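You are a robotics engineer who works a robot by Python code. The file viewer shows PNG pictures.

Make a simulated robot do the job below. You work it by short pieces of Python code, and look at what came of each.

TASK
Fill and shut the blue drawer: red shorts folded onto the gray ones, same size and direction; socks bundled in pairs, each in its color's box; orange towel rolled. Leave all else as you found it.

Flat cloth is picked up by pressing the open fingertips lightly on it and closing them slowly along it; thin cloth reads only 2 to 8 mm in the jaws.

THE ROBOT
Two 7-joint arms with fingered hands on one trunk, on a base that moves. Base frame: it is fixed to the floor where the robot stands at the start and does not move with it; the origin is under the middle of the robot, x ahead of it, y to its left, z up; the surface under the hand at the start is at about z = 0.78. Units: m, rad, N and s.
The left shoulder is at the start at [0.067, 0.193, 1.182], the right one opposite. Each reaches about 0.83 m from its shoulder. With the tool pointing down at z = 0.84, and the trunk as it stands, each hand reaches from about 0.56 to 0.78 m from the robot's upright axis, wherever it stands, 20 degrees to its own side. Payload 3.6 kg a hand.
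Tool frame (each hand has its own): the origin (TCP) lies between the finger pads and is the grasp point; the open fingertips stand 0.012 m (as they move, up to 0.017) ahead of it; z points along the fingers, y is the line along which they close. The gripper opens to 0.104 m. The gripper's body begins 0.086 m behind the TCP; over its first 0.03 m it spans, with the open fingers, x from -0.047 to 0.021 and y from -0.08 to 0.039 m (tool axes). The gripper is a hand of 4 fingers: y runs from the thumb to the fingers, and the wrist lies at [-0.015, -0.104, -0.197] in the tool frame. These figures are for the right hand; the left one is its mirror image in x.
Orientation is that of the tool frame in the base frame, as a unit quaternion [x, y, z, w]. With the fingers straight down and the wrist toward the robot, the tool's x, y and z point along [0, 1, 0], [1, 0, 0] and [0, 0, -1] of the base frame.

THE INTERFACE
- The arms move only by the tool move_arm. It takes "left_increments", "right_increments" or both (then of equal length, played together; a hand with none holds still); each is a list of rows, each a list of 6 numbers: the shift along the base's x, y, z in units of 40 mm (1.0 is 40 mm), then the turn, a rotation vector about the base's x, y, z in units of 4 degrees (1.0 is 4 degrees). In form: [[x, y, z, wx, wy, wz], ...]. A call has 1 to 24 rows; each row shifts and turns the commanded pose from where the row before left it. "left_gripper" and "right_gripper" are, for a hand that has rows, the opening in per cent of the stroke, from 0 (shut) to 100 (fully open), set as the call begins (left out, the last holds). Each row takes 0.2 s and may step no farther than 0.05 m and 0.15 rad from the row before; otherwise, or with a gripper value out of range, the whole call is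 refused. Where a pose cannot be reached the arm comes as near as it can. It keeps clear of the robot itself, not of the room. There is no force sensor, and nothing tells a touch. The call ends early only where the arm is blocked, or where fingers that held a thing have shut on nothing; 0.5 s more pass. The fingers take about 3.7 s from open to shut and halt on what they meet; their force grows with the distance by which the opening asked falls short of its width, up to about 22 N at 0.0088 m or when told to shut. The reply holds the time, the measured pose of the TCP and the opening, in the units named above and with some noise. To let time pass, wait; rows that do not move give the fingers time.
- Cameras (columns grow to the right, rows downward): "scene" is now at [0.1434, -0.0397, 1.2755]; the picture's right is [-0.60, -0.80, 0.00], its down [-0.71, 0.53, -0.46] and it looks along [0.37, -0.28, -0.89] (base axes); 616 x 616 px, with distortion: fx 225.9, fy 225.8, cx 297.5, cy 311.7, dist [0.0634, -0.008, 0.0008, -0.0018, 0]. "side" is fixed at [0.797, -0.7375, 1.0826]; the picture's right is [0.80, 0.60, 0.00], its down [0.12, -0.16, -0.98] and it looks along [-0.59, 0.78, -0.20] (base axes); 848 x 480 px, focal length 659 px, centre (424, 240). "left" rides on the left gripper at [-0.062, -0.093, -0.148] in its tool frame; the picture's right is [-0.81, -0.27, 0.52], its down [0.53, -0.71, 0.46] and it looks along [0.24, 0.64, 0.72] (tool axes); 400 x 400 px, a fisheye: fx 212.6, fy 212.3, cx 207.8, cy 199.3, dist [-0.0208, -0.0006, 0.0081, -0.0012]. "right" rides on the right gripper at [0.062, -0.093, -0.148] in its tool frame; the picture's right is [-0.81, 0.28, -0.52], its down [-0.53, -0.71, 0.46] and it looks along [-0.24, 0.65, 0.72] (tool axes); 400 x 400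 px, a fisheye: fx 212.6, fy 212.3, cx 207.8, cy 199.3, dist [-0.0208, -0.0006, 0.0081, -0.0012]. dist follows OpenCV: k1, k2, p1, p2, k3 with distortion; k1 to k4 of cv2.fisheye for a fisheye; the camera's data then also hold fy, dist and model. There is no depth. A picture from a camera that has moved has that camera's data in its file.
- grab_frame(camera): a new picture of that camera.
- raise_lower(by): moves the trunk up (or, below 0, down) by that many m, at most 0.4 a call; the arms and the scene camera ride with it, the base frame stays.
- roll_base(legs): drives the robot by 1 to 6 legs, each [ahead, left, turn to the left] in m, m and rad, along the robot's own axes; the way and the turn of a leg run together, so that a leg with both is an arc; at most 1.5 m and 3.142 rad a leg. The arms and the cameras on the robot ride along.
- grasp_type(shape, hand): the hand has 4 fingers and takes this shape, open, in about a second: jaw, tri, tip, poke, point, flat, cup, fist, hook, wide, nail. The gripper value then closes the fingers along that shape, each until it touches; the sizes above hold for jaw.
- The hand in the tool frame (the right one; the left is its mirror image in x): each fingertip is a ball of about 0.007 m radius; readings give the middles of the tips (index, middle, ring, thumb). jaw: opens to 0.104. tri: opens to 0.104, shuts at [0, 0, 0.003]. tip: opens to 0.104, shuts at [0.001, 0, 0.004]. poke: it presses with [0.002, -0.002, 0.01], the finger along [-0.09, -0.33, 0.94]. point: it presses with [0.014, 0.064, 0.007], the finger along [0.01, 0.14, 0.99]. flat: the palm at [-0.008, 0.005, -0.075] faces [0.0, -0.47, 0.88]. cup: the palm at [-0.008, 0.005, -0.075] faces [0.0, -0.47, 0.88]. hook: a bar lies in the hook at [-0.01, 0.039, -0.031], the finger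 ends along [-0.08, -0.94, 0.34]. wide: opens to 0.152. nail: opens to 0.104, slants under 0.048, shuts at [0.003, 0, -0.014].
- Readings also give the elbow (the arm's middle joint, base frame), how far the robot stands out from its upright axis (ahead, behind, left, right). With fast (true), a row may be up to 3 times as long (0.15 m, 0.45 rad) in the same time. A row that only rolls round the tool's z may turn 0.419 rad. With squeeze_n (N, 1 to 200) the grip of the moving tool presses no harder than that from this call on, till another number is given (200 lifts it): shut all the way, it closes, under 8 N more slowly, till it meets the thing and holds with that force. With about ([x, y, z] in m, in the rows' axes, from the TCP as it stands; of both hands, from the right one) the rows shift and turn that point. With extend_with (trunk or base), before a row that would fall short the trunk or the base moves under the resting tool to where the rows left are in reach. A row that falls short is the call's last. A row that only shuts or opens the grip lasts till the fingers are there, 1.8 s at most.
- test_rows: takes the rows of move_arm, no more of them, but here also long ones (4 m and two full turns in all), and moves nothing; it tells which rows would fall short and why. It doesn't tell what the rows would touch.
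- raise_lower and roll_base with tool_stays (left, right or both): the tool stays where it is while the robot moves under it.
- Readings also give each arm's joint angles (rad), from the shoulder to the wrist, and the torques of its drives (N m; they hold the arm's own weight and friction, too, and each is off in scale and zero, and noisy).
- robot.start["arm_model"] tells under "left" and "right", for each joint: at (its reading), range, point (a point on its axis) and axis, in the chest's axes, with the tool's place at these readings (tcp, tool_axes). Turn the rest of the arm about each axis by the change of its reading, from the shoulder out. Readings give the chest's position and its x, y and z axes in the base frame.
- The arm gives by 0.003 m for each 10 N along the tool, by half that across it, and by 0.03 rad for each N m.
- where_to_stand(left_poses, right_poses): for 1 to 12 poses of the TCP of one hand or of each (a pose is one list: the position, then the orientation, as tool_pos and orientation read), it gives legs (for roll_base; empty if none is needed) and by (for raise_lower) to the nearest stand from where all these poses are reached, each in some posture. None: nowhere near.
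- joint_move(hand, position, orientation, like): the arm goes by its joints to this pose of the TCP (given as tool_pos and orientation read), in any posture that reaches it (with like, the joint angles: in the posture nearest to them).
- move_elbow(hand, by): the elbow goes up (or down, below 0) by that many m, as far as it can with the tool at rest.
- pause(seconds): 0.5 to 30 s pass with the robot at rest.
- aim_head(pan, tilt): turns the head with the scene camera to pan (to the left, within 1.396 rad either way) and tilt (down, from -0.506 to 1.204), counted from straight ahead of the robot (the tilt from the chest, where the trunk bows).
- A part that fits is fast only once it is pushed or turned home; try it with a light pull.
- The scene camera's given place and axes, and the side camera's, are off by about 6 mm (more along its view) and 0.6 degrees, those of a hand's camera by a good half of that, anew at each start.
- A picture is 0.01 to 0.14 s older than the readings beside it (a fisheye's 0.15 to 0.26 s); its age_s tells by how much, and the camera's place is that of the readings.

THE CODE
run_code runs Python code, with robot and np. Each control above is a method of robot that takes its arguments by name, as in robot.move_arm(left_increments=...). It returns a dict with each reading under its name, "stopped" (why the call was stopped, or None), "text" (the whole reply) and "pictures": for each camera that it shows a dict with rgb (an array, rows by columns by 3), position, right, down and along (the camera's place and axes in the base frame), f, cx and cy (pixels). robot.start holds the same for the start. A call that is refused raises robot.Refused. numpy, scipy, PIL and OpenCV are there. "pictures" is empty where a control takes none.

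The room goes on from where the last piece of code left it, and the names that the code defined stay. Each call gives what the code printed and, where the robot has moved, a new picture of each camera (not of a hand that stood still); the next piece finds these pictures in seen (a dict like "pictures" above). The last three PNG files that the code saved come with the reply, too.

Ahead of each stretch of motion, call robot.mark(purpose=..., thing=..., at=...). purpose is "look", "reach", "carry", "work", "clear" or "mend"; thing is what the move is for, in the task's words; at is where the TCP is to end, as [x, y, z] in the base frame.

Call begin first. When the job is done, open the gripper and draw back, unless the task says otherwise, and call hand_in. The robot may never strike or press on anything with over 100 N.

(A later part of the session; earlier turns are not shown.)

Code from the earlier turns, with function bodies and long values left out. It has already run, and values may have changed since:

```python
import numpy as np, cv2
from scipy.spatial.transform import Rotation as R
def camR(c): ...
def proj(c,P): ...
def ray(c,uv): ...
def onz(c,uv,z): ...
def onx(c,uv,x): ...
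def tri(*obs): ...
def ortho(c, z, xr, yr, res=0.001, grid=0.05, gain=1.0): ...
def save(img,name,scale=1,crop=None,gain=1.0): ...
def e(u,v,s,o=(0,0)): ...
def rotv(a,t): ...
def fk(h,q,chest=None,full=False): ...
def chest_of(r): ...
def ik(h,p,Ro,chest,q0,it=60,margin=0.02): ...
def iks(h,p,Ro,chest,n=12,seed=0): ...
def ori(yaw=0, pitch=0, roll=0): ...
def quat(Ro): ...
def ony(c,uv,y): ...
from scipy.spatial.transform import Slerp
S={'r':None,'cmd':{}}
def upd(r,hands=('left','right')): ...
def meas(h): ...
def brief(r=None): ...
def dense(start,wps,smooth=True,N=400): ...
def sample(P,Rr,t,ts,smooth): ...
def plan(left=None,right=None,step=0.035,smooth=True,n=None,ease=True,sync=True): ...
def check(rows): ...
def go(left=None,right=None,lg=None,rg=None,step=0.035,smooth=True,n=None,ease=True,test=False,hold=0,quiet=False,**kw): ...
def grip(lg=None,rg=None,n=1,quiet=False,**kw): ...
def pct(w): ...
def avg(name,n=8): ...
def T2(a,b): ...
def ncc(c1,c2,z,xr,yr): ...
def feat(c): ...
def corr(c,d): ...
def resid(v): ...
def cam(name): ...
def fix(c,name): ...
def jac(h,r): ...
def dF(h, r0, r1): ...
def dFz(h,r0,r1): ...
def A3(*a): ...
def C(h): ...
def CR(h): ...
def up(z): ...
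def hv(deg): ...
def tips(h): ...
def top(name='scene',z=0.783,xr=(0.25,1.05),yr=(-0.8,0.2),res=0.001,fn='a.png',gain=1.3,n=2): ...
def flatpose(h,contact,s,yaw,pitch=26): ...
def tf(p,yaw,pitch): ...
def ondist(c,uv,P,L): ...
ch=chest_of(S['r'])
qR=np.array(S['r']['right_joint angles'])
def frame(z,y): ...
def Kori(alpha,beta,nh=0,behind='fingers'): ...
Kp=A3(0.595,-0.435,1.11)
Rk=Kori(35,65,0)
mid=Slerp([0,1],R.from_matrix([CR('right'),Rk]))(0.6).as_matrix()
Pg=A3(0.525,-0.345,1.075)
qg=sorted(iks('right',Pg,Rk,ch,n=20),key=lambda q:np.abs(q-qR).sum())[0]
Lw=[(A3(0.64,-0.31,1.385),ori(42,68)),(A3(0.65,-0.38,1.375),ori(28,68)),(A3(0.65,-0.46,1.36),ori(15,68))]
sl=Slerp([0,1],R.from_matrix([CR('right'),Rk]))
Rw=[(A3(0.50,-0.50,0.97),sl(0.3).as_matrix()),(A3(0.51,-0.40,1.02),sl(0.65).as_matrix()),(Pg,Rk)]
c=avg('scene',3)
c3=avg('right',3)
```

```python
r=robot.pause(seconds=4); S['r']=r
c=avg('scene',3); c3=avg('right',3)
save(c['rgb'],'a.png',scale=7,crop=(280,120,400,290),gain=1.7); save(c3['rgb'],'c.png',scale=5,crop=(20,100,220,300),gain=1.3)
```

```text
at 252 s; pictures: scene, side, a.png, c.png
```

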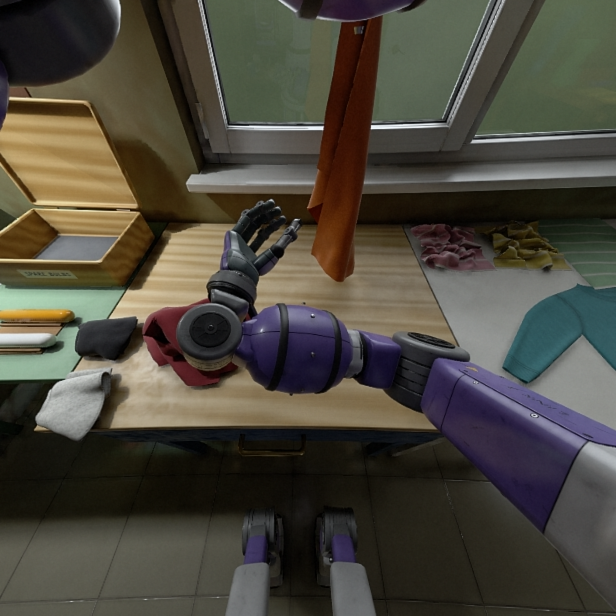

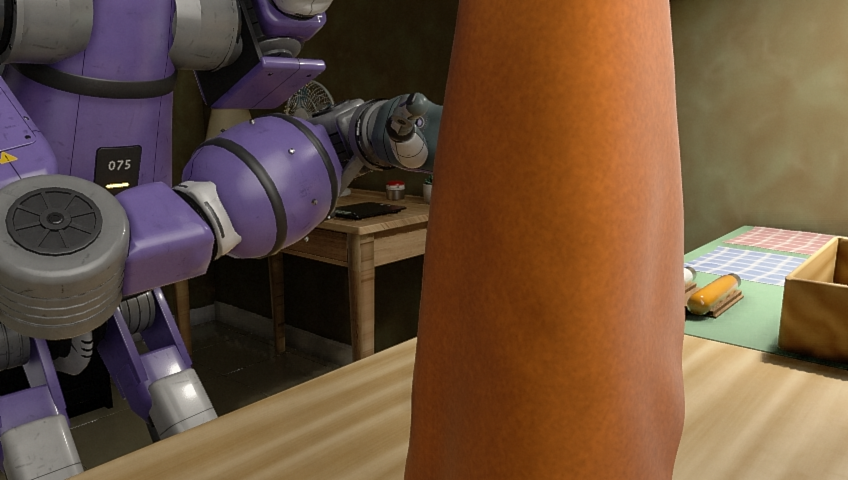

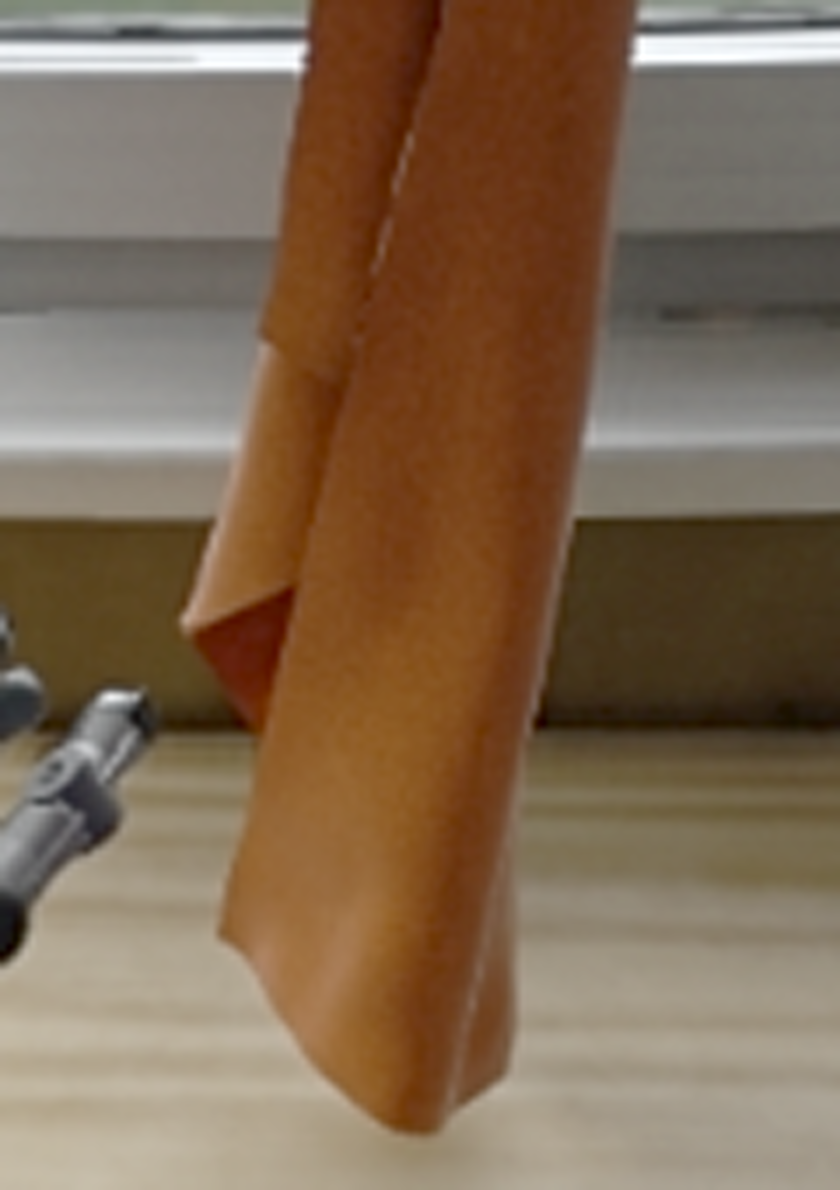

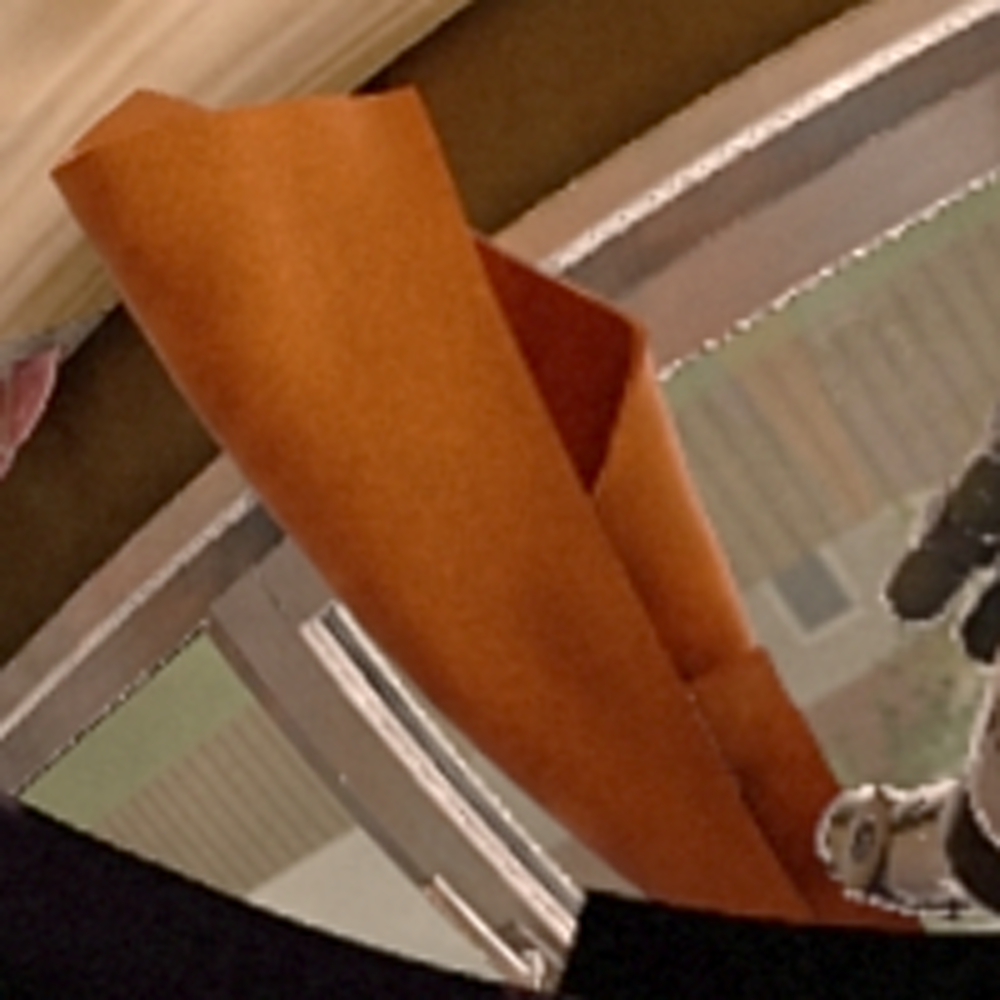

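```python
es=lambda u,v:(280+(u+.5)/7-.5,120+(v+.5)/7-.5); er_=lambda u,v:(20+(u+.5)/5-.5,100+(v+.5)/5-.5)
K,_=tri((c,es(259,338)),(c3,er_(765,648))); print('K',K,_,np.linalg.norm(K-meas('left')[0]))
F2,_=tri((c,es(184,627)),(c3,er_(645,332))); print('F2',F2,_)
Lc,_=tri((c,es(219,935)),(c3,er_(414,87))); print('L',Lc,_,np.linalg.norm(Lc-meas('left')[0]))
print('Kb',tri((c,es(338,388)),(c3,er_(690,682))))
print('nearfold',tri((c,es(430,1133)),(c3,er_(52,172))))
print(c3['position'])
for f_ in (0.6,0.7,0.8):
    P=meas('left')[0]*(1-f_)+F2*f_; print('pleat line',P.round(3), 'L line',(meas('left')[0]*(1-f_*.75)+Lc*f_*.75).round(3))
```

```text
K [ 0.6582 -0.4081  1.1019] [0.0001, 0.0001] 0.2628322849270993
F2 [ 0.6973 -0.3937  1.0016] [0.0001, 0.0001]
L [ 0.6696 -0.4076  0.8957] [0.0004, 0.0004] 0.4670824124284706
Kb (array([ 0.6444, -0.4292,  1.0946]), [0.0005, 0.0005])
nearfold (array([ 0.5875, -0.4801,  0.8667]), [0.0004, 0.0004])
[ 0.36089098 -0.30449144  0.98706091]
pleat line [ 0.678 -0.42   1.145] L line [ 0.659 -0.436  1.151]
pleat line [ 0.683 -0.414  1.109] L line [ 0.66  -0.433  1.116]
pleat line [ 0.688 -0.407  1.073] L line [ 0.662 -0.429  1.081]
at 252 s; pictures: none, as the robot has not moved
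```

```python
ch=chest_of(S['r']); qR=np.array(S['r']['right_joint angles'])
print(tri((c,es(247,958)),(c3,er_(350,98))), tri((c,es(310,1062)),(c3,er_(205,110))), 'D',tri((c,es(508,1075)),(c3,er_(140,88))))
Lp=Lc+0.015*hv(-135)+up(0.015)
for nh in (-45,-25):
 for al in (0,20,40):
  for be in (60,90,120,145):
    q,e_=ik('right',Lp,Kori(al,be,nh),ch,qR,it=150)
    so=iks('right',Lp,Kori(al,be,nh),ch,n=6)
    print(nh,al,be,round(e_,3),q.round(2),len(so))
```

```text
(array([ 0.6598, -0.4204,  0.8898]), [0.0029, 0.0029]) (array([ 0.6112, -0.4392,  0.8798]), [0.003, 0.003]) D (array([ 0.7055, -0.5332,  0.797 ]), [0.0168, 0.0168])
-45 0 60 0.173 [ 1.4  -0.38 -0.77  0.29 -1.33 -1.99 -0.18] 0
-45 0 90 0.15 [ 1.7  -0.38 -1.78  0.26  0.3  -1.99  0.48] 0
-45 0 120 0.096 [ 1.8  -0.38 -1.57  0.24  0.46 -1.88  0.86] 0
-45 0 145 0.044 [ 1.85 -0.38 -1.34  0.17  0.42 -1.7   1.06] 0
-45 20 60 0.113 [ 1.49 -0.38 -1.57  0.3  -0.45 -1.86 -0.09] 0
-45 20 90 0.096 [ 1.61 -0.38 -1.57  0.34 -0.11 -1.87  0.39] 0
-45 20 120 0.056 [ 1.72 -0.38 -1.57  0.34  0.17 -1.79  0.83] 0
-45 20 145 0.01 [ 1.77 -0.38 -1.57  0.31  0.33 -1.66  1.17] 0
-45 40 60 0.052 [ 1.48 -0.38 -1.57  0.33 -0.42 -1.66 -0.11] 0
-45 40 90 0.04 [ 1.56 -0.38 -1.57  0.37 -0.27 -1.68  0.37] 0
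-45 40 120 0.015 [ 1.61 -0.38 -1.57  0.38 -0.14 -1.67  0.84] 0
-45 40 145 0.0 [ 1.36 -0.34 -0.79  0.69 -0.97 -1.62  0.97] 4
-25 0 60 0.12 [ 1.45 -0.38 -1.57  0.26 -0.59 -1.87  0.  ] 0
-25 0 90 0.096 [ 1.61 -0.38 -1.57  0.34 -0.11 -1.87  0.39] 0
-25 0 120 0.05 [ 1.76 -0.38 -1.57  0.31  0.32 -1.73  0.71] 0
-25 0 145 0.0 [ 1.78 -0.38 -1.04  0.24  0.06 -1.55  0.82] 2
-25 20 60 0.059 [ 1.43 -0.38 -1.57  0.29 -0.61 -1.66 -0.01] 0
-25 20 90 0.04 [ 1.56 -0.38 -1.57  0.37 -0.27 -1.68  0.37] 0
-25 20 120 0.003 [ 1.67 -0.38 -1.57  0.37  0.04 -1.6   0.74] 0
-25 20 145 0.0 [ 1.3  -0.26 -0.64  1.01 -0.78 -1.57  0.6 ] 3
-25 40 60 0.0 [ 1.35 -0.32 -1.27  0.44 -0.92 -1.45 -0.11] 3
-25 40 90 0.0 [ 1.32 -0.23 -1.11  0.74 -0.92 -1.49  0.16] 3
-25 40 120 0.0 [ 1.24 -0.14 -0.97  1.04 -0.91 -1.49  0.45] 3
-25 40 145 0.0 [ 1.16 -0.08 -0.87  1.27 -0.88 -1.43  0.71] 3
at 252 s; pictures: none, as the robot has not moved
```

```python
R0=ori(25,10); sl=Slerp([0,1],R.from_matrix([R0,Rk]))
Rw=[(A3(0.51,-0.41,1.02),sl(0.65).as_matrix()),(A3(0.50,-0.53,0.98),sl(0.3).as_matrix()),(A3(0.53,-0.68,0.95),ori(35,10))]
Lw=[(A3(0.653,-0.47,1.355),ori(15,68)),(A3(0.657,-0.485,1.345),ori(13,68)),(A3(0.66,-0.50,1.335),ori(10,68))]
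Lw2=[(A3(0.615,-0.445,1.275),ori(-5,62)),(A3(0.56,-0.38,1.195),ori(-35,50)),(A3(0.50,-0.31,1.115),ori(-65,35))]
t=go(left=Lw+Lw2,right=Rw+[(None,None)]*3,test=True,step=0.035)
```

```text
rows 30 every row is in reach
left fingertips at the last pose, as now bent (base frame): [[0.497, -0.319, 1.115], [0.512, -0.308, 1.113], [0.525, -0.298, 1.115], [0.499, -0.306, 1.109]]
right fingertips at the last pose, as now bent (base frame): [[0.547, -0.662, 0.95], [0.557, -0.675, 0.951], [0.566, -0.689, 0.954], [0.51, -0.695, 0.943]]
at 253 s; pictures: scene, side
```

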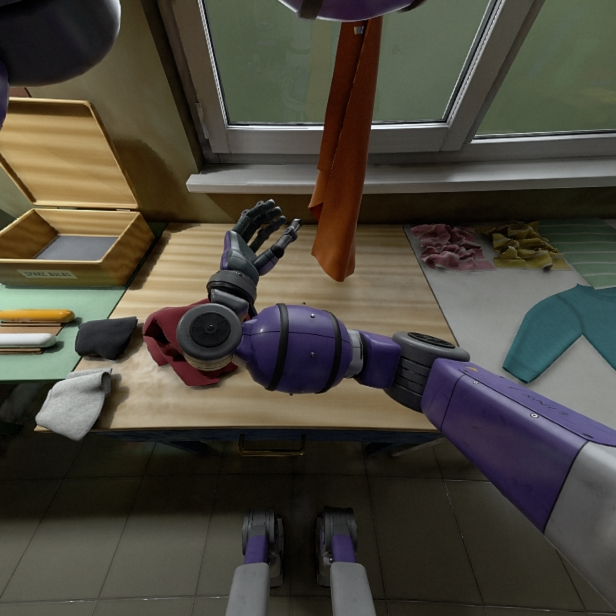

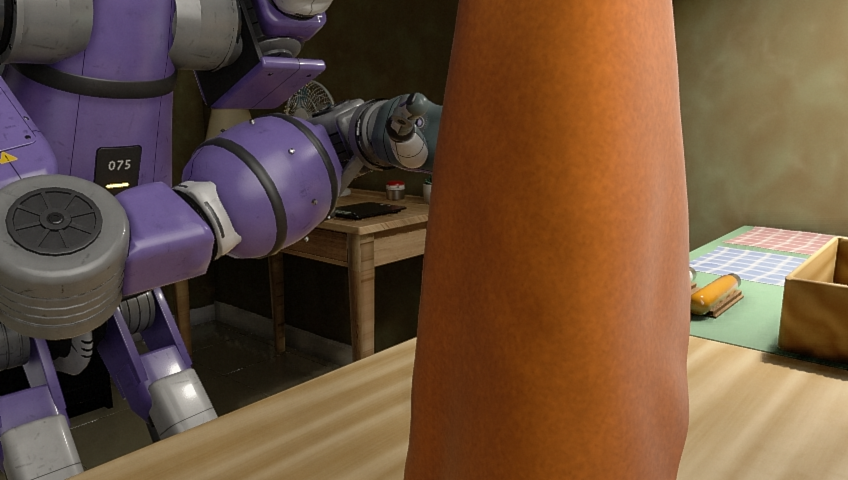

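```python
robot.mark(purpose='carry',thing='orange towel, lower end onto the table',at=[0.50,-0.31,1.115])
r=go(left=Lw,right=Rw,rg=pct(0.045),step=0.035,quiet=True)
r=go(left=Lw2,step=0.025,hold=1)
c=avg('scene',3); save(c['rgb'],'a.png',scale=4,crop=(190,130,450,400),gain=1.5)
```

```text
t=260.9 stopped=None base=[0.0078, -0.3387, -0.049] chest=[0.0598, -0.3416, 1.1921]
   left [0.4996, -0.3098, 1.1149] [0.931, 0.206, 0.067, 0.294] w 0.0 q [2.873, 0.93, -2.484, 2.121, 0.693, 0.18, 1.131] tq [11.84, -4.97, 6.99, -1.31, 0.18, 0.35, 0.25]
   right [0.5302, -0.6808, 0.9505] [0.462, 0.882, 0.079, 0.039] w 0.0432 q [0.955, 0.435, 0.339, 1.735, 0.937, -1.74, -0.654] tq [13.65, 4.89, 1.85, 4.7, 0.42, 0.65, 0.04]
at 261 s; pictures: scene, right, left, side, a.png
```

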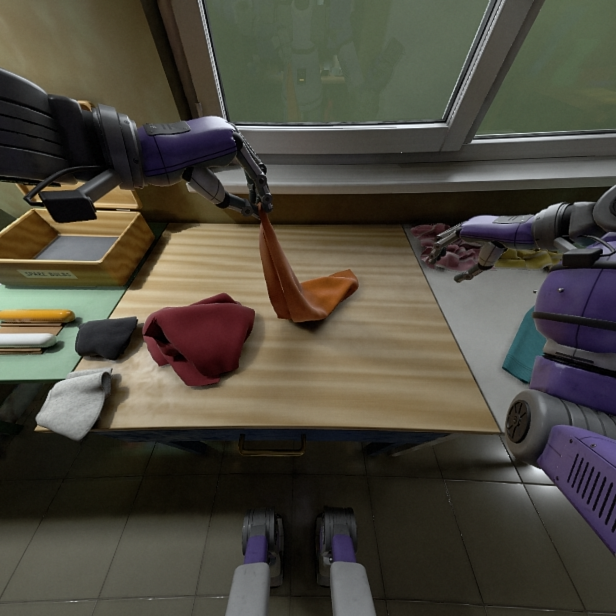

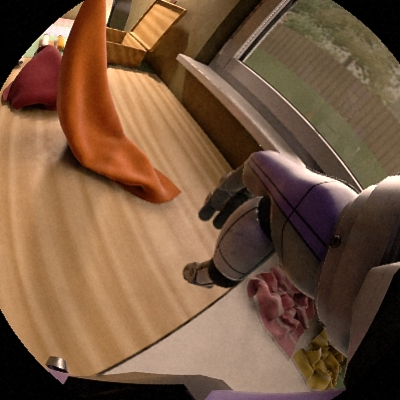

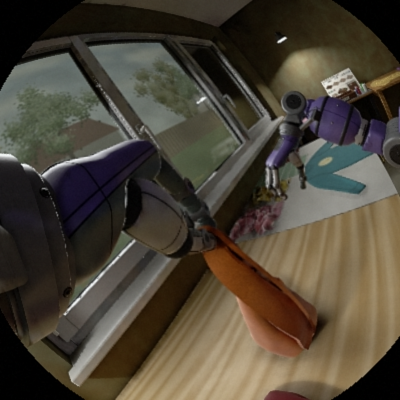

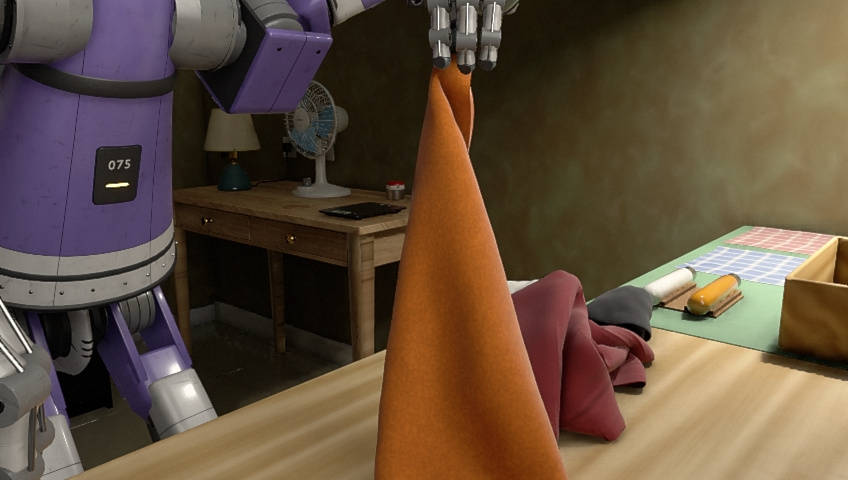

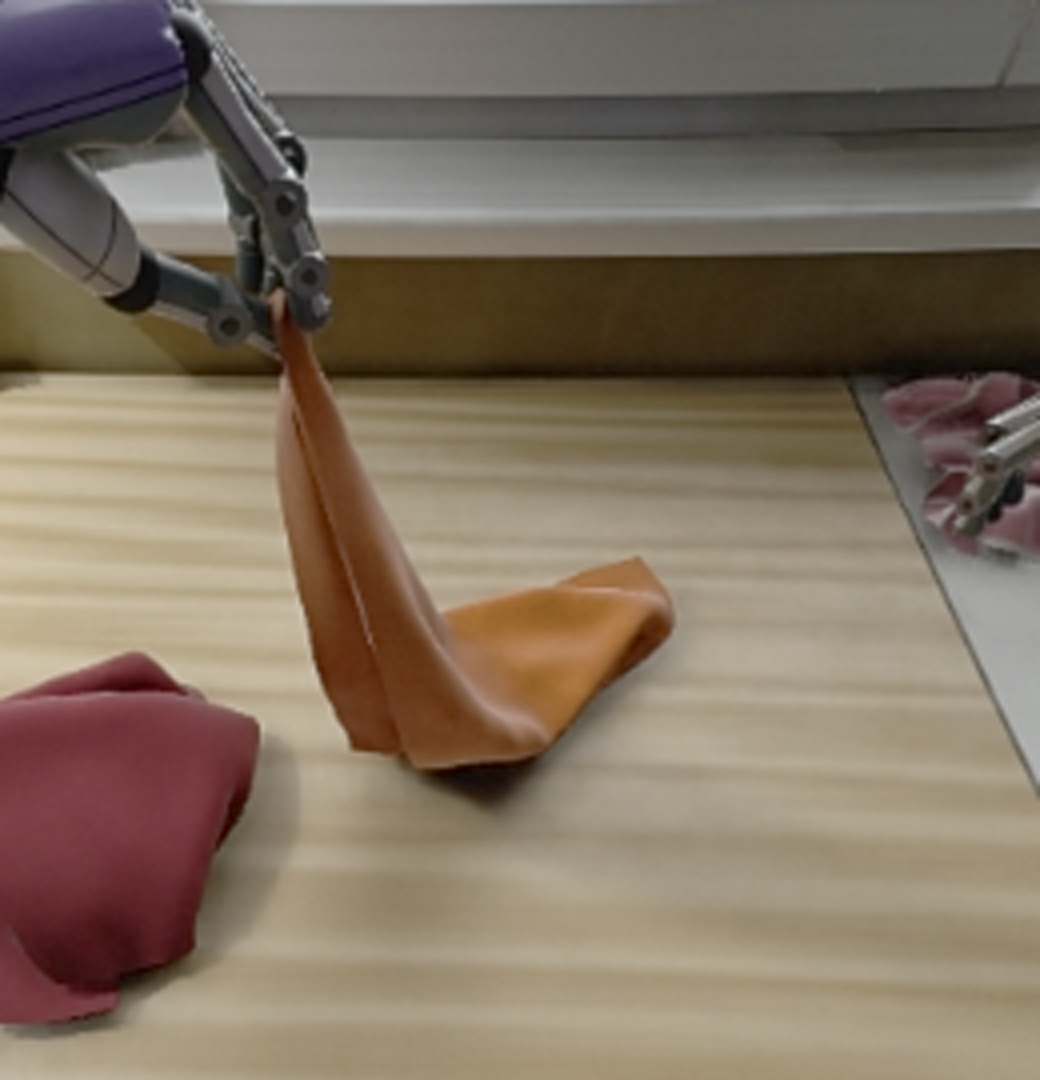

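```python
c=avg('scene',5); cl=avg('left',4); cr=avg('right',4)
save(c['rgb'],'a.png',scale=8,crop=(245,200,375,340),gain=1.6)
save(cl['rgb'],'b.png',scale=6,crop=(180,200,350,380),gain=1.4)
save(cr['rgb'],'c.png',scale=5,crop=(30,10,210,220),gain=1.2)
```

```text
at 262 s; pictures: a.png, b.png, c.png
```

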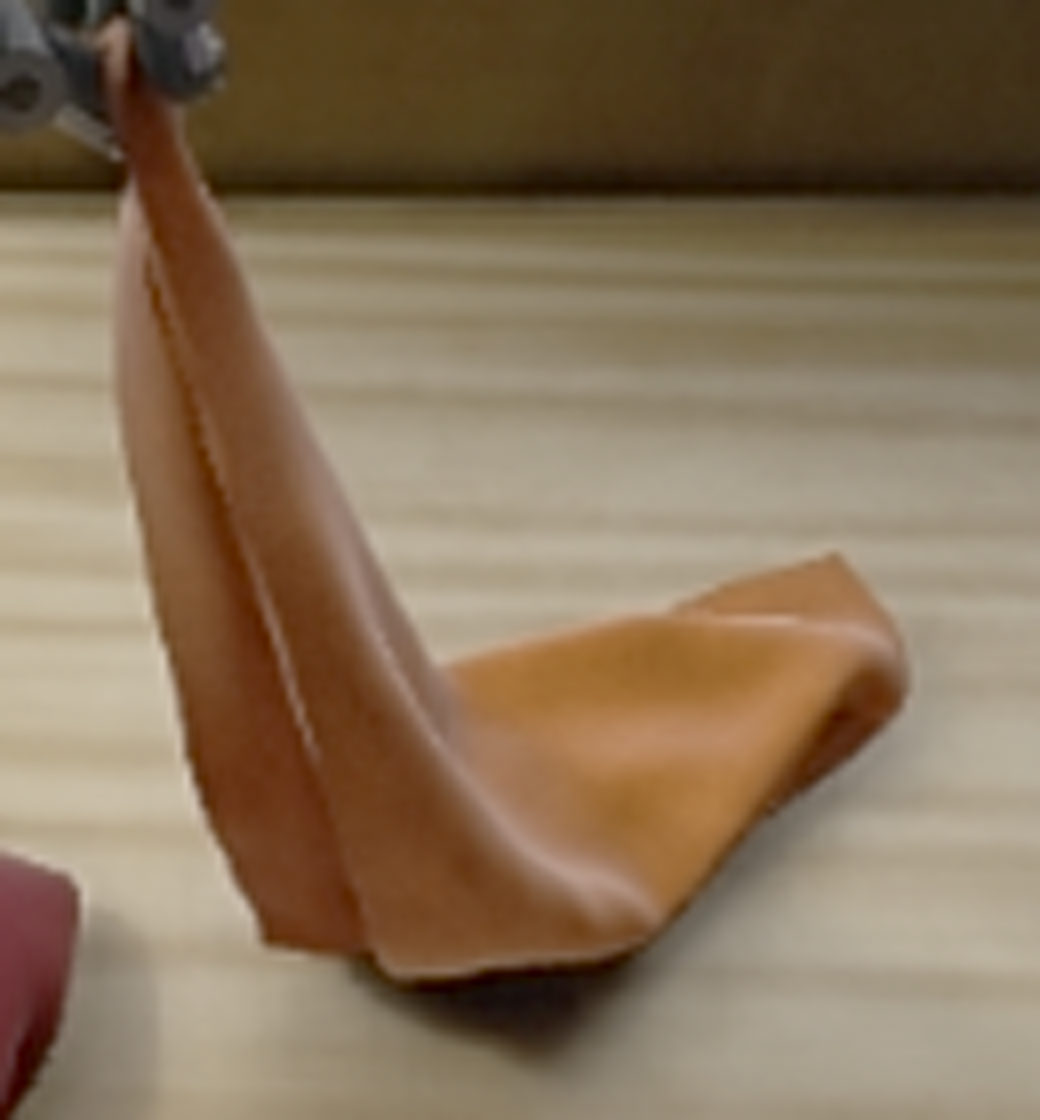

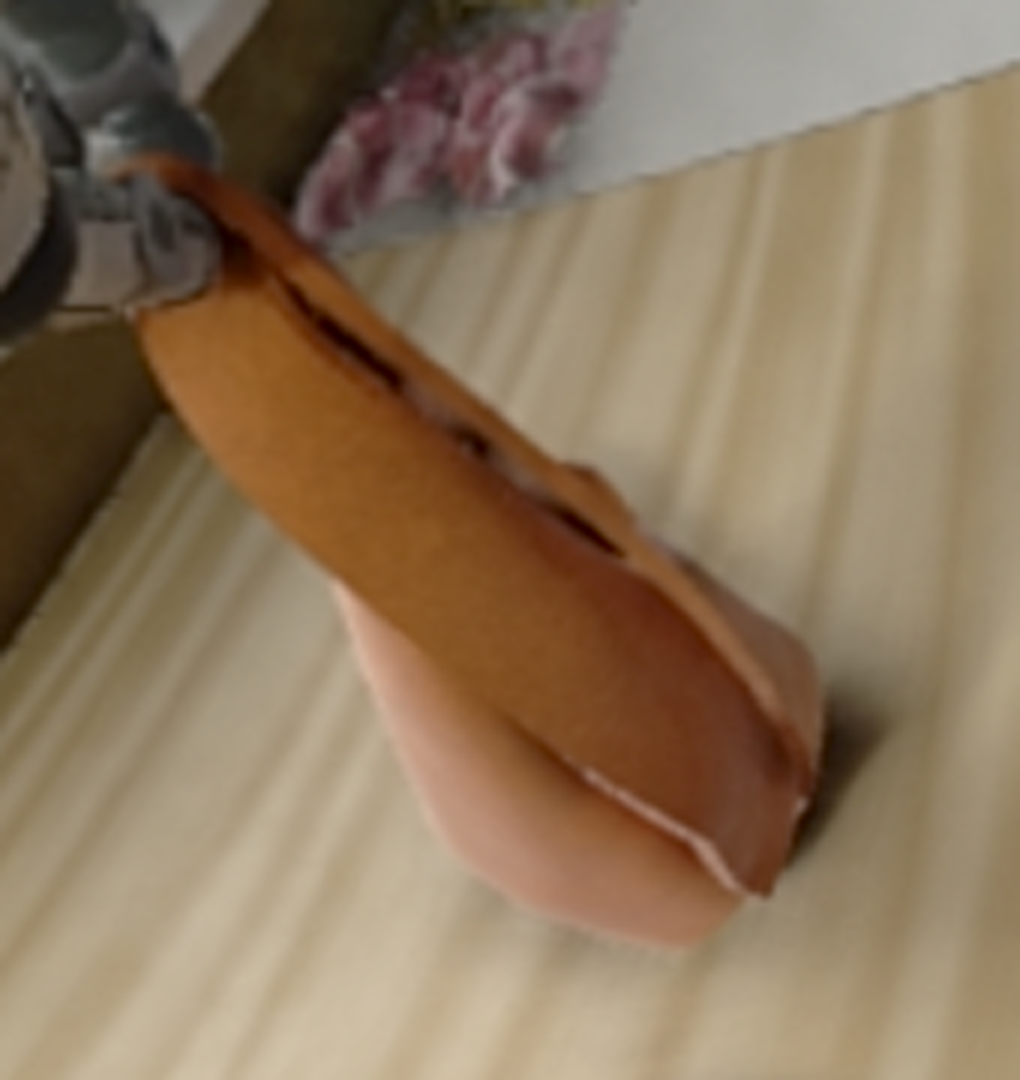

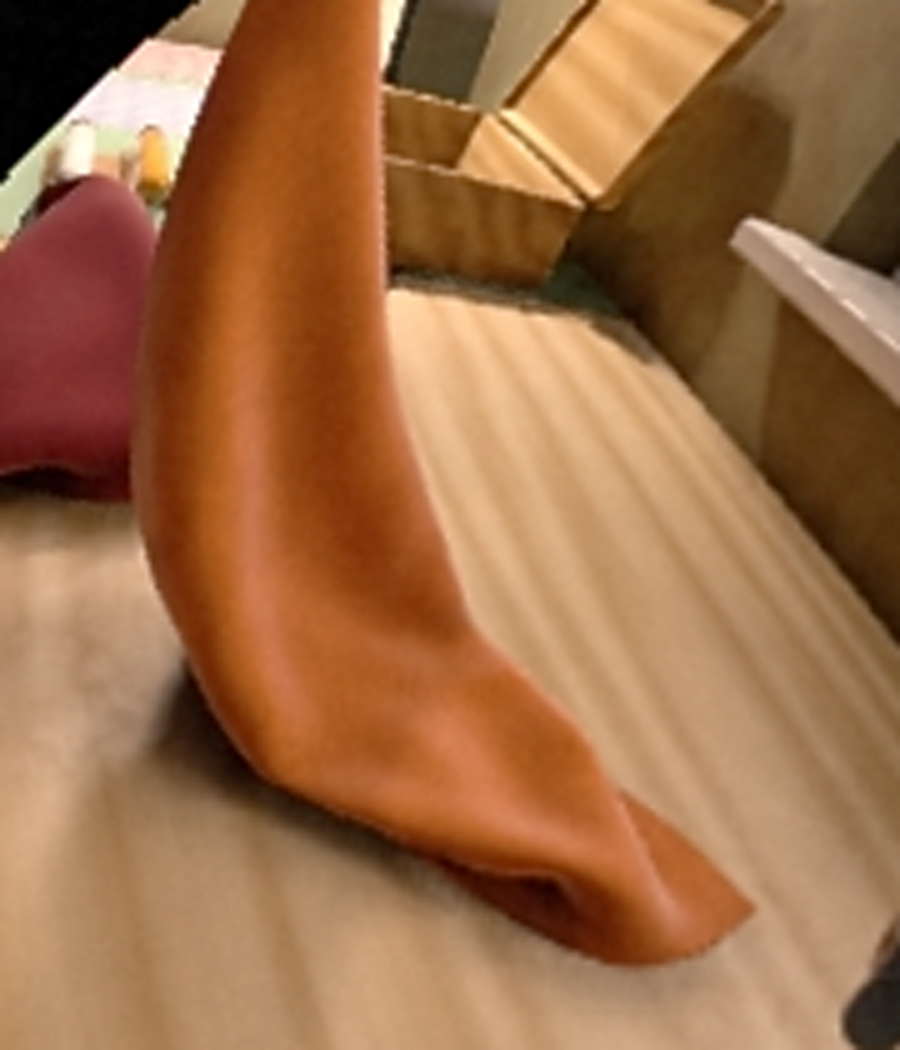

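```python
es=lambda u,v:(245+(u+.5)/8-.5,200+(v+.5)/8-.5); el=lambda u,v:(180+(u+.5)/6-.5,200+(v+.5)/6-.5); er_=lambda u,v:(30+(u+.5)/5-.5,10+(v+.5)/5-.5)
P0=meas('left')[0]
for s_ in ((265,943),(390,980)):
  for l_ in ((770,895),(700,945),(808,800)):
    X,er=tri((c,es(*s_)),(cl,el(*l_))); print(s_,l_,X,er,round(np.linalg.norm(X-P0),3))
X,er=tri((c,es(838,553)),(cr,er_(755,910))); print('far',X,er,np.linalg.norm(X-P0))
X,er=tri((c,es(655,935)),(cr,er_(265,775))); print('knee',X,er,np.linalg.norm(X-P0))
print(cl['position'],cr['position'])
```

```text
(265, 943) (770, 895) [ 0.4957 -0.3146  0.848 ] [0.0005, 0.0005] 0.267
(265, 943) (700, 945) [ 0.5287 -0.3126  0.8052] [0.0017, 0.0017] 0.311
(265, 943) (808, 800) [ 0.4704 -0.3199  0.8909] [0.0047, 0.0047] 0.226
(390, 980) (770, 895) [ 0.5298 -0.3491  0.7676] [0.0059, 0.0059] 0.351
(390, 980) (700, 945) [ 0.5773 -0.3512  0.701 ] [0.0039, 0.0039] 0.423
(390, 980) (808, 800) [ 0.4958 -0.3522  0.8273] [0.001, 0.001] 0.291
far [ 0.7201 -0.5417  0.7855] [0.0012, 0.0012] 0.4592409171665782
knee [ 0.5275 -0.4409  0.7984] [0.0002, 0.0002] 0.3437118997067166
[ 0.37501746 -0.19011074  1.17676288] [ 0.39794702 -0.69657861  1.08676809]
at 262 s; pictures: none, as the robot has not moved
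```

```python
def match(cA,uvA,cB,polyB):
    pts=np.vstack([np.linspace(polyB[i],polyB[i+1],30) for i in range(len(polyB)-1)])
    best=min((tri((cA,uvA),(cB,p)) for p in pts),key=lambda t:t[1][0]+t[1][1]); return best
sil=[es(*p) for p in ((265,943),(248,895),(215,835),(190,770),(178,690),(150,570),(125,440),(113,320),(120,210))]
for p in ((735,885),(690,838),(590,772),(510,715),(420,650),(340,580),(240,480)): print('Kedge',p,match(cl,el(*p),c,sil))
for p in ((700,945),(600,938),(520,905),(440,835),(390,730)): print('pleat',p,[onz(cl,el(*p),z).round(3) for z in (0.79,0.83,0.87)])
Ledge=[es(*p) for p in ((390,980),(365,940),(320,760),(250,560),(185,380),(145,240))]
for p in ((808,790),(770,720),(690,620),(620,555)): print('Ledge',p,match(cl,el(*p),c,Ledge))
ch=chest_of(S['r']); qR=np.array(S['r']['right_joint angles'])
Kp=A3(0.497,-0.328,0.862)
for al in (0,15,30):
  for be in (100,120,140):
    q,e_=ik('right',Kp,Kori(al,be,0),ch,qR,it=200); print(al,be,round(e_,3),q.round(2))
```

```text
Kedge (735, 885) (array([ 0.4999, -0.3117,  0.8639]), [0.0002, 0.0002])
Kedge (690, 838) (array([ 0.4923, -0.3037,  0.9164]), [0.0002, 0.0002])
Kedge (590, 772) (array([ 0.498 , -0.3006,  0.9605]), [0.0001, 0.0001])
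Kedge (510, 715) (array([ 0.5012, -0.2985,  0.9906]), [0.0002, 0.0002])
Kedge (420, 650) (array([ 0.5056, -0.2973,  1.0177]), [0.0001, 0.0001])
Kedge (340, 580) (array([ 0.5086, -0.2976,  1.0399]), [0.0002, 0.0002])
Kedge (240, 480) (array([ 0.5136, -0.3003,  1.0654]), [0.0001, 0.0001])
pleat (700, 945) [array([ 0.536, -0.319,  0.79 ]), array([ 0.52 , -0.306,  0.83 ]), array([ 0.503, -0.292,  0.87 ])]
pleat (600, 938) [array([ 0.572, -0.321,  0.79 ]), array([ 0.552, -0.308,  0.83 ]), array([ 0.532, -0.294,  0.87 ])]
pleat (520, 905) [array([ 0.607, -0.333,  0.79 ]), array([ 0.583, -0.318,  0.83 ]), array([ 0.559, -0.303,  0.87 ])]
pleat (440, 835) [array([ 0.65 , -0.361,  0.79 ]), array([ 0.621, -0.343,  0.83 ]), array([ 0.593, -0.326,  0.87 ])]
pleat (390, 730) [array([ 0.692, -0.41 ,  0.79 ]), array([ 0.659, -0.387,  0.83 ]), array([ 0.626, -0.364,  0.87 ])]
Ledge (808, 790) (array([ 0.4906, -0.3475,  0.8461]), [0.0002, 0.0002])
Ledge (770, 720) (array([ 0.4828, -0.3398,  0.906 ]), [0.0003, 0.0003])
Ledge (690, 620) (array([ 0.4796, -0.3319,  0.968 ]), [0.0003, 0.0003])
Ledge (620, 555) (array([ 0.4798, -0.3257,  1.0021]), [0.0002, 0.0002])
0 100 0.015 [ 1.11 -0.38 -1.23  0.9  -0.89 -1.99  0.27]
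0 120 0.0 [ 1.   -0.38 -0.98  1.16 -0.95 -1.9   0.28]
0 140 0.0 [ 0.9  -0.33 -0.83  1.47 -0.84 -1.83  0.28]
15 100 0.0 [ 0.8  -0.36 -0.99  1.15 -1.38 -1.64  0.09]
15 120 0.0 [ 0.73 -0.33 -0.9   1.42 -1.24 -1.58  0.15]
15 140 0.0 [ 0.65 -0.31 -0.79  1.66 -1.07 -1.49  0.2 ]
30 100 0.0 [ 0.57 -0.26 -0.89  1.43 -1.55 -1.26  0.01]
30 120 0.0 [ 0.46 -0.31 -0.78  1.61 -1.46 -1.13  0.11]
30 140 0.0 [ 0.34 -0.38 -0.65  1.78 -1.31 -0.95  0.16]
at 262 s; pictures: none, as the robot has not moved
```

```python
Kp=A3(0.493,-0.326,0.863)
for al,be in ((15,125),(22,125),(22,110)):
    Rk=Kori(al,be,0); zt=Rk[:,2]; sl=Slerp([0,1],R.from_matrix([CR('right'),Rk]))
    Rw=[(A3(0.45,-0.55,0.91),sl(0.25).as_matrix()),(A3(0.42,-0.40,0.89),sl(0.6).as_matrix()),(A3(0.44,-0.30,0.885),sl(0.9).as_matrix()),(Kp-0.04*zt,Rk)]
    t=go(right=Rw+[(Kp,Rk)],test=True,step=0.035)
```

```text
rows 15 every row is in reach
right fingertips at the last pose, as now bent (base frame): [[0.522, -0.32, 0.86], [0.523, -0.33, 0.874], [0.522, -0.336, 0.89], [0.465, -0.335, 0.857]]
rows 15 every row is in reach
right fingertips at the last pose, as now bent (base frame): [[0.522, -0.317, 0.862], [0.523, -0.327, 0.876], [0.521, -0.333, 0.892], [0.467, -0.338, 0.855]]
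rows 15 every row is in reach
right fingertips at the last pose, as now bent (base frame): [[0.522, -0.318, 0.86], [0.523, -0.324, 0.876], [0.521, -0.326, 0.893], [0.467, -0.34, 0.859]]
at 262 s; pictures: scene, side
```

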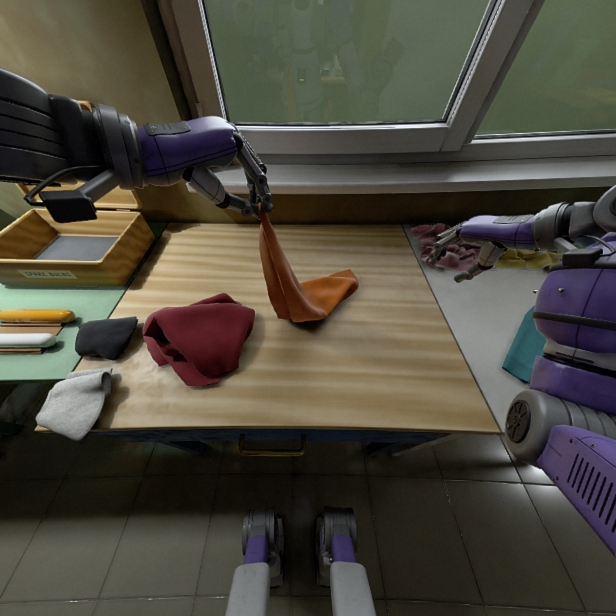

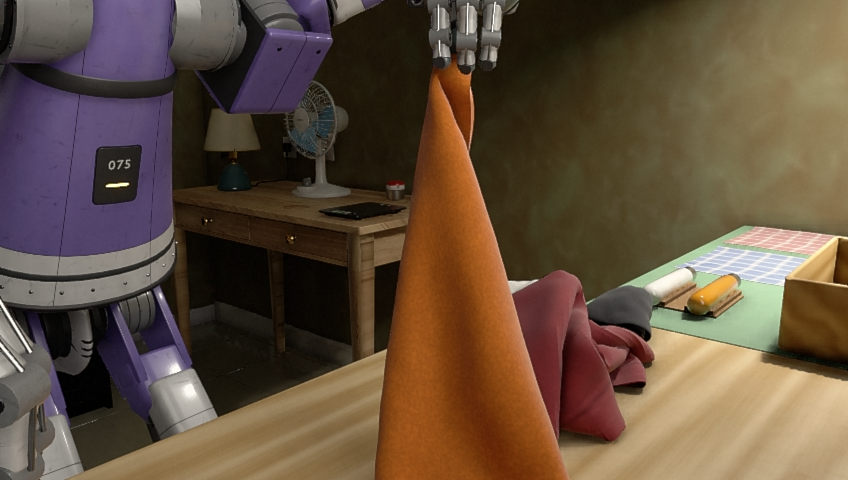

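```python
Rk=Kori(15,118,0); zt=Rk[:,2]; sl=Slerp([0,1],R.from_matrix([CR('right'),Rk]))
Rw=[(A3(0.45,-0.55,0.91),sl(0.25).as_matrix()),(A3(0.42,-0.40,0.895),sl(0.6).as_matrix()),(A3(0.437,-0.30,0.89),sl(0.9).as_matrix()),(A3(0.485,-0.283,0.884),Rk)]
t=go(right=Rw+[(Kp,Rk)],test=True,step=0.03)
if 'every row' in t['text']:
    robot.mark(purpose='reach',thing='orange towel, second corner',at=Kp.tolist())
    r=go(right=Rw,rg=pct(0.026),step=0.03)
    print(tips('right'))
    c=avg('scene',3); cl=avg('left',3); cr=avg('right',3)
    save(c['rgb'],'a.png',scale=7,crop=(215,220,355,360),gain=1.6)
    save(cl['rgb'],'b.png',scale=5,crop=(180,200,380,400),gain=1.4)
    save(cr['rgb'],'c.png',scale=4,crop=(60,120,310,370),gain=1.2)
```

```text
rows 18 every row is in reach
right fingertips at the last pose, as now bent (base frame): [[0.523, -0.321, 0.86], [0.523, -0.329, 0.875], [0.522, -0.333, 0.891], [0.465, -0.336, 0.858]]
t=265.8 stopped=None base=[0.0078, -0.3387, -0.049] chest=[0.0599, -0.3417, 1.1916]
   left [0.4997, -0.3099, 1.1147] [0.931, 0.207, 0.066, 0.293] w 0.0 q [2.876, 0.929, -2.484, 2.121, 0.693, 0.18, 1.134] tq [11.62, -5.07, 6.75, -1.65, 0.14, 0.48, 0.24]
   right [0.4853, -0.2835, 0.8847] [0.555, 0.647, -0.282, 0.441] w 0.0272 q [1.131, -0.302, -1.346, 1.288, -0.731, -1.986, 0.37] tq [11.16, -5.37, 3.46, 4.63, -0.74, 0.12, 0.0]
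[[ 0.506  -0.2799  0.8802]
 [ 0.5048 -0.2866  0.8959]
 [ 0.5054 -0.291   0.9111]
 [ 0.4655 -0.2907  0.8809]]
at 266 s; pictures: scene, right, side, a.png, b.png, c.png
```

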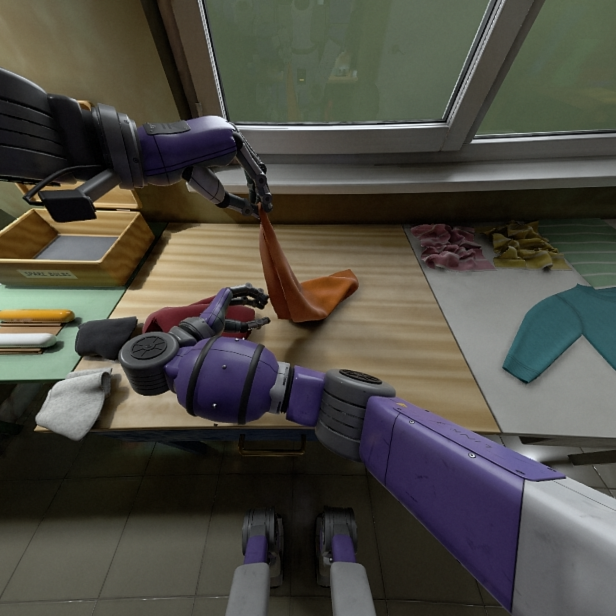

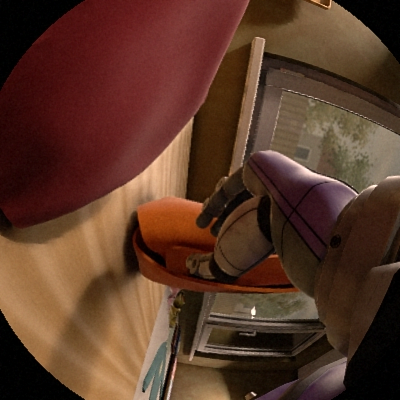

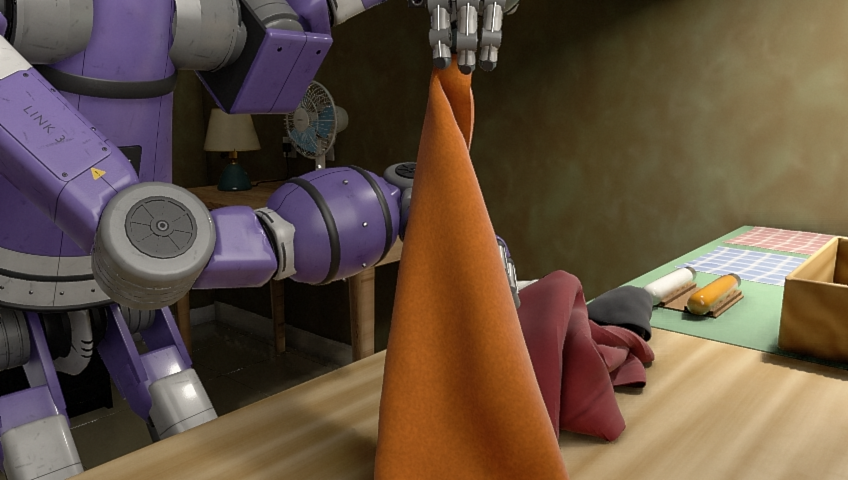

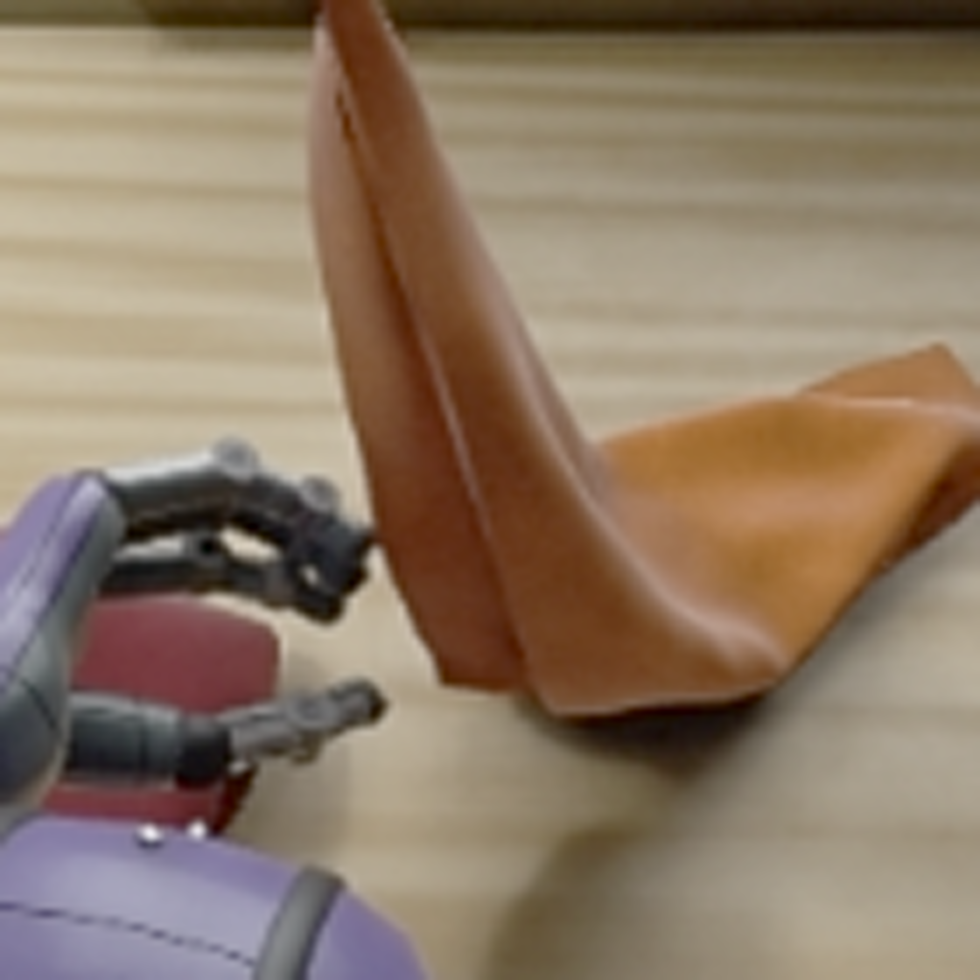

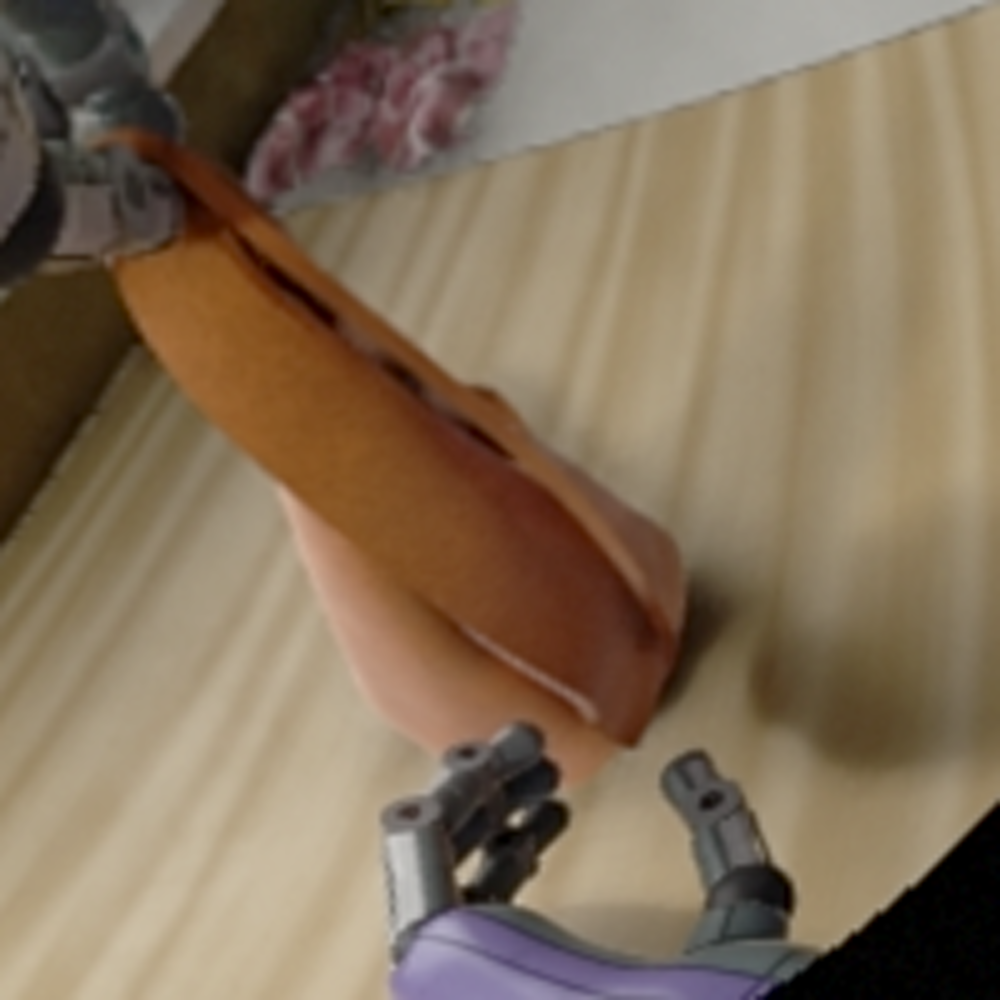

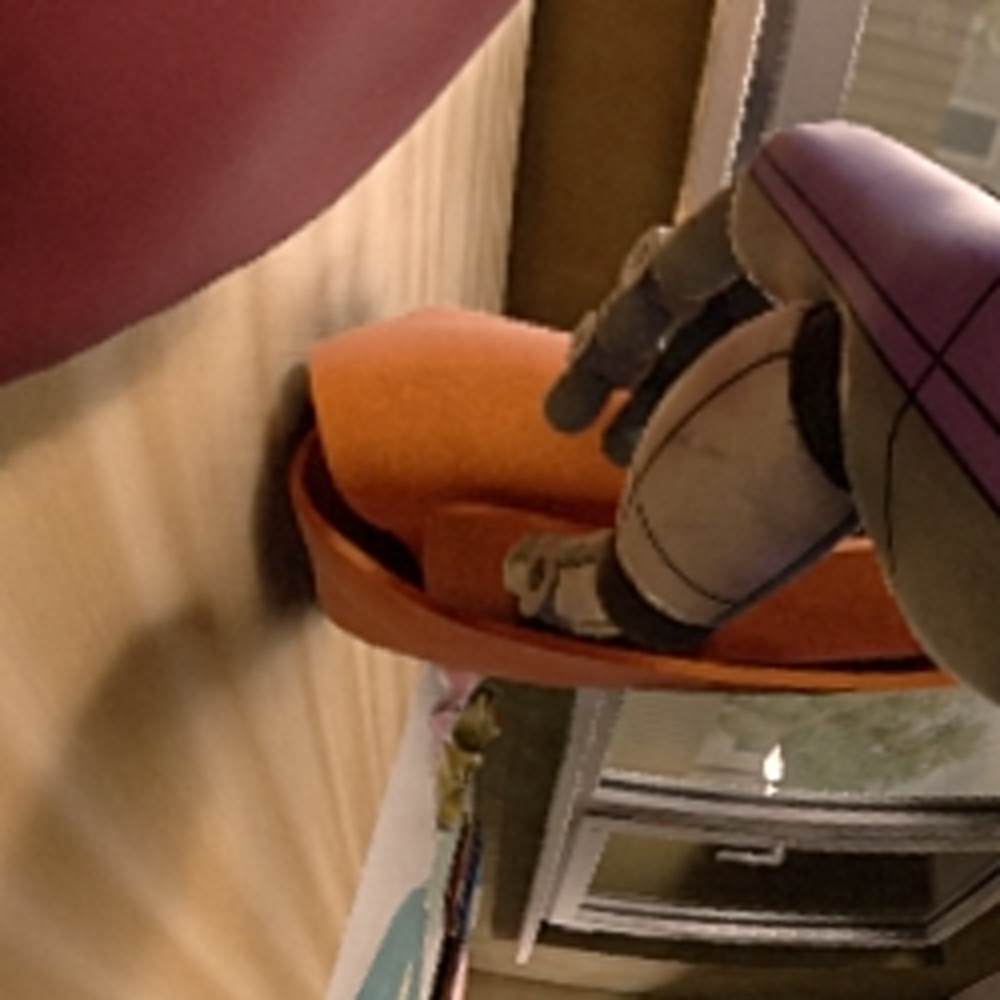

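```python
Kp=A3(0.494,-0.3245,0.862)
robot.mark(purpose='reach',thing='orange towel, second corner',at=Kp.tolist())
r=go(right=[A3(0.494,-0.292,0.875),Kp],step=0.012,quiet=True)
cl0=cam('left'); save(cl0['rgb'],'b.png',scale=5,crop=(180,200,380,400),gain=1.4)
r=grip(rg=0,squeeze_n=12)
c=avg('scene',3); cl=avg('left',3); cr=avg('right',3)
save(cl['rgb'],'a.png',scale=5,crop=(180,200,380,400),gain=1.4)
save(cr['rgb'],'c.png',scale=4,crop=(60,120,310,370),gain=1.2)
```

```text
t=269.5 stopped=None base=[0.0078, -0.3387, -0.049] chest=[0.0598, -0.3417, 1.1923]
   left [0.4998, -0.31, 1.1146] [0.931, 0.207, 0.066, 0.293] w 0.0 q [2.873, 0.929, -2.482, 2.121, 0.693, 0.178, 1.131] tq [11.5, -4.45, 6.89, -1.48, 0.15, 0.44, 0.22]
   right [0.4941, -0.3253, 0.8625] [0.555, 0.648, -0.281, 0.44] w 0.0 q [1.183, -0.152, -1.429, 1.389, -0.59, -2.002, 0.463] tq [12.34, -4.15, 4.37, 3.84, -0.74, -0.05, 0.05]
at 270 s; pictures: scene, right, side, b.png, a.png, c.png
```

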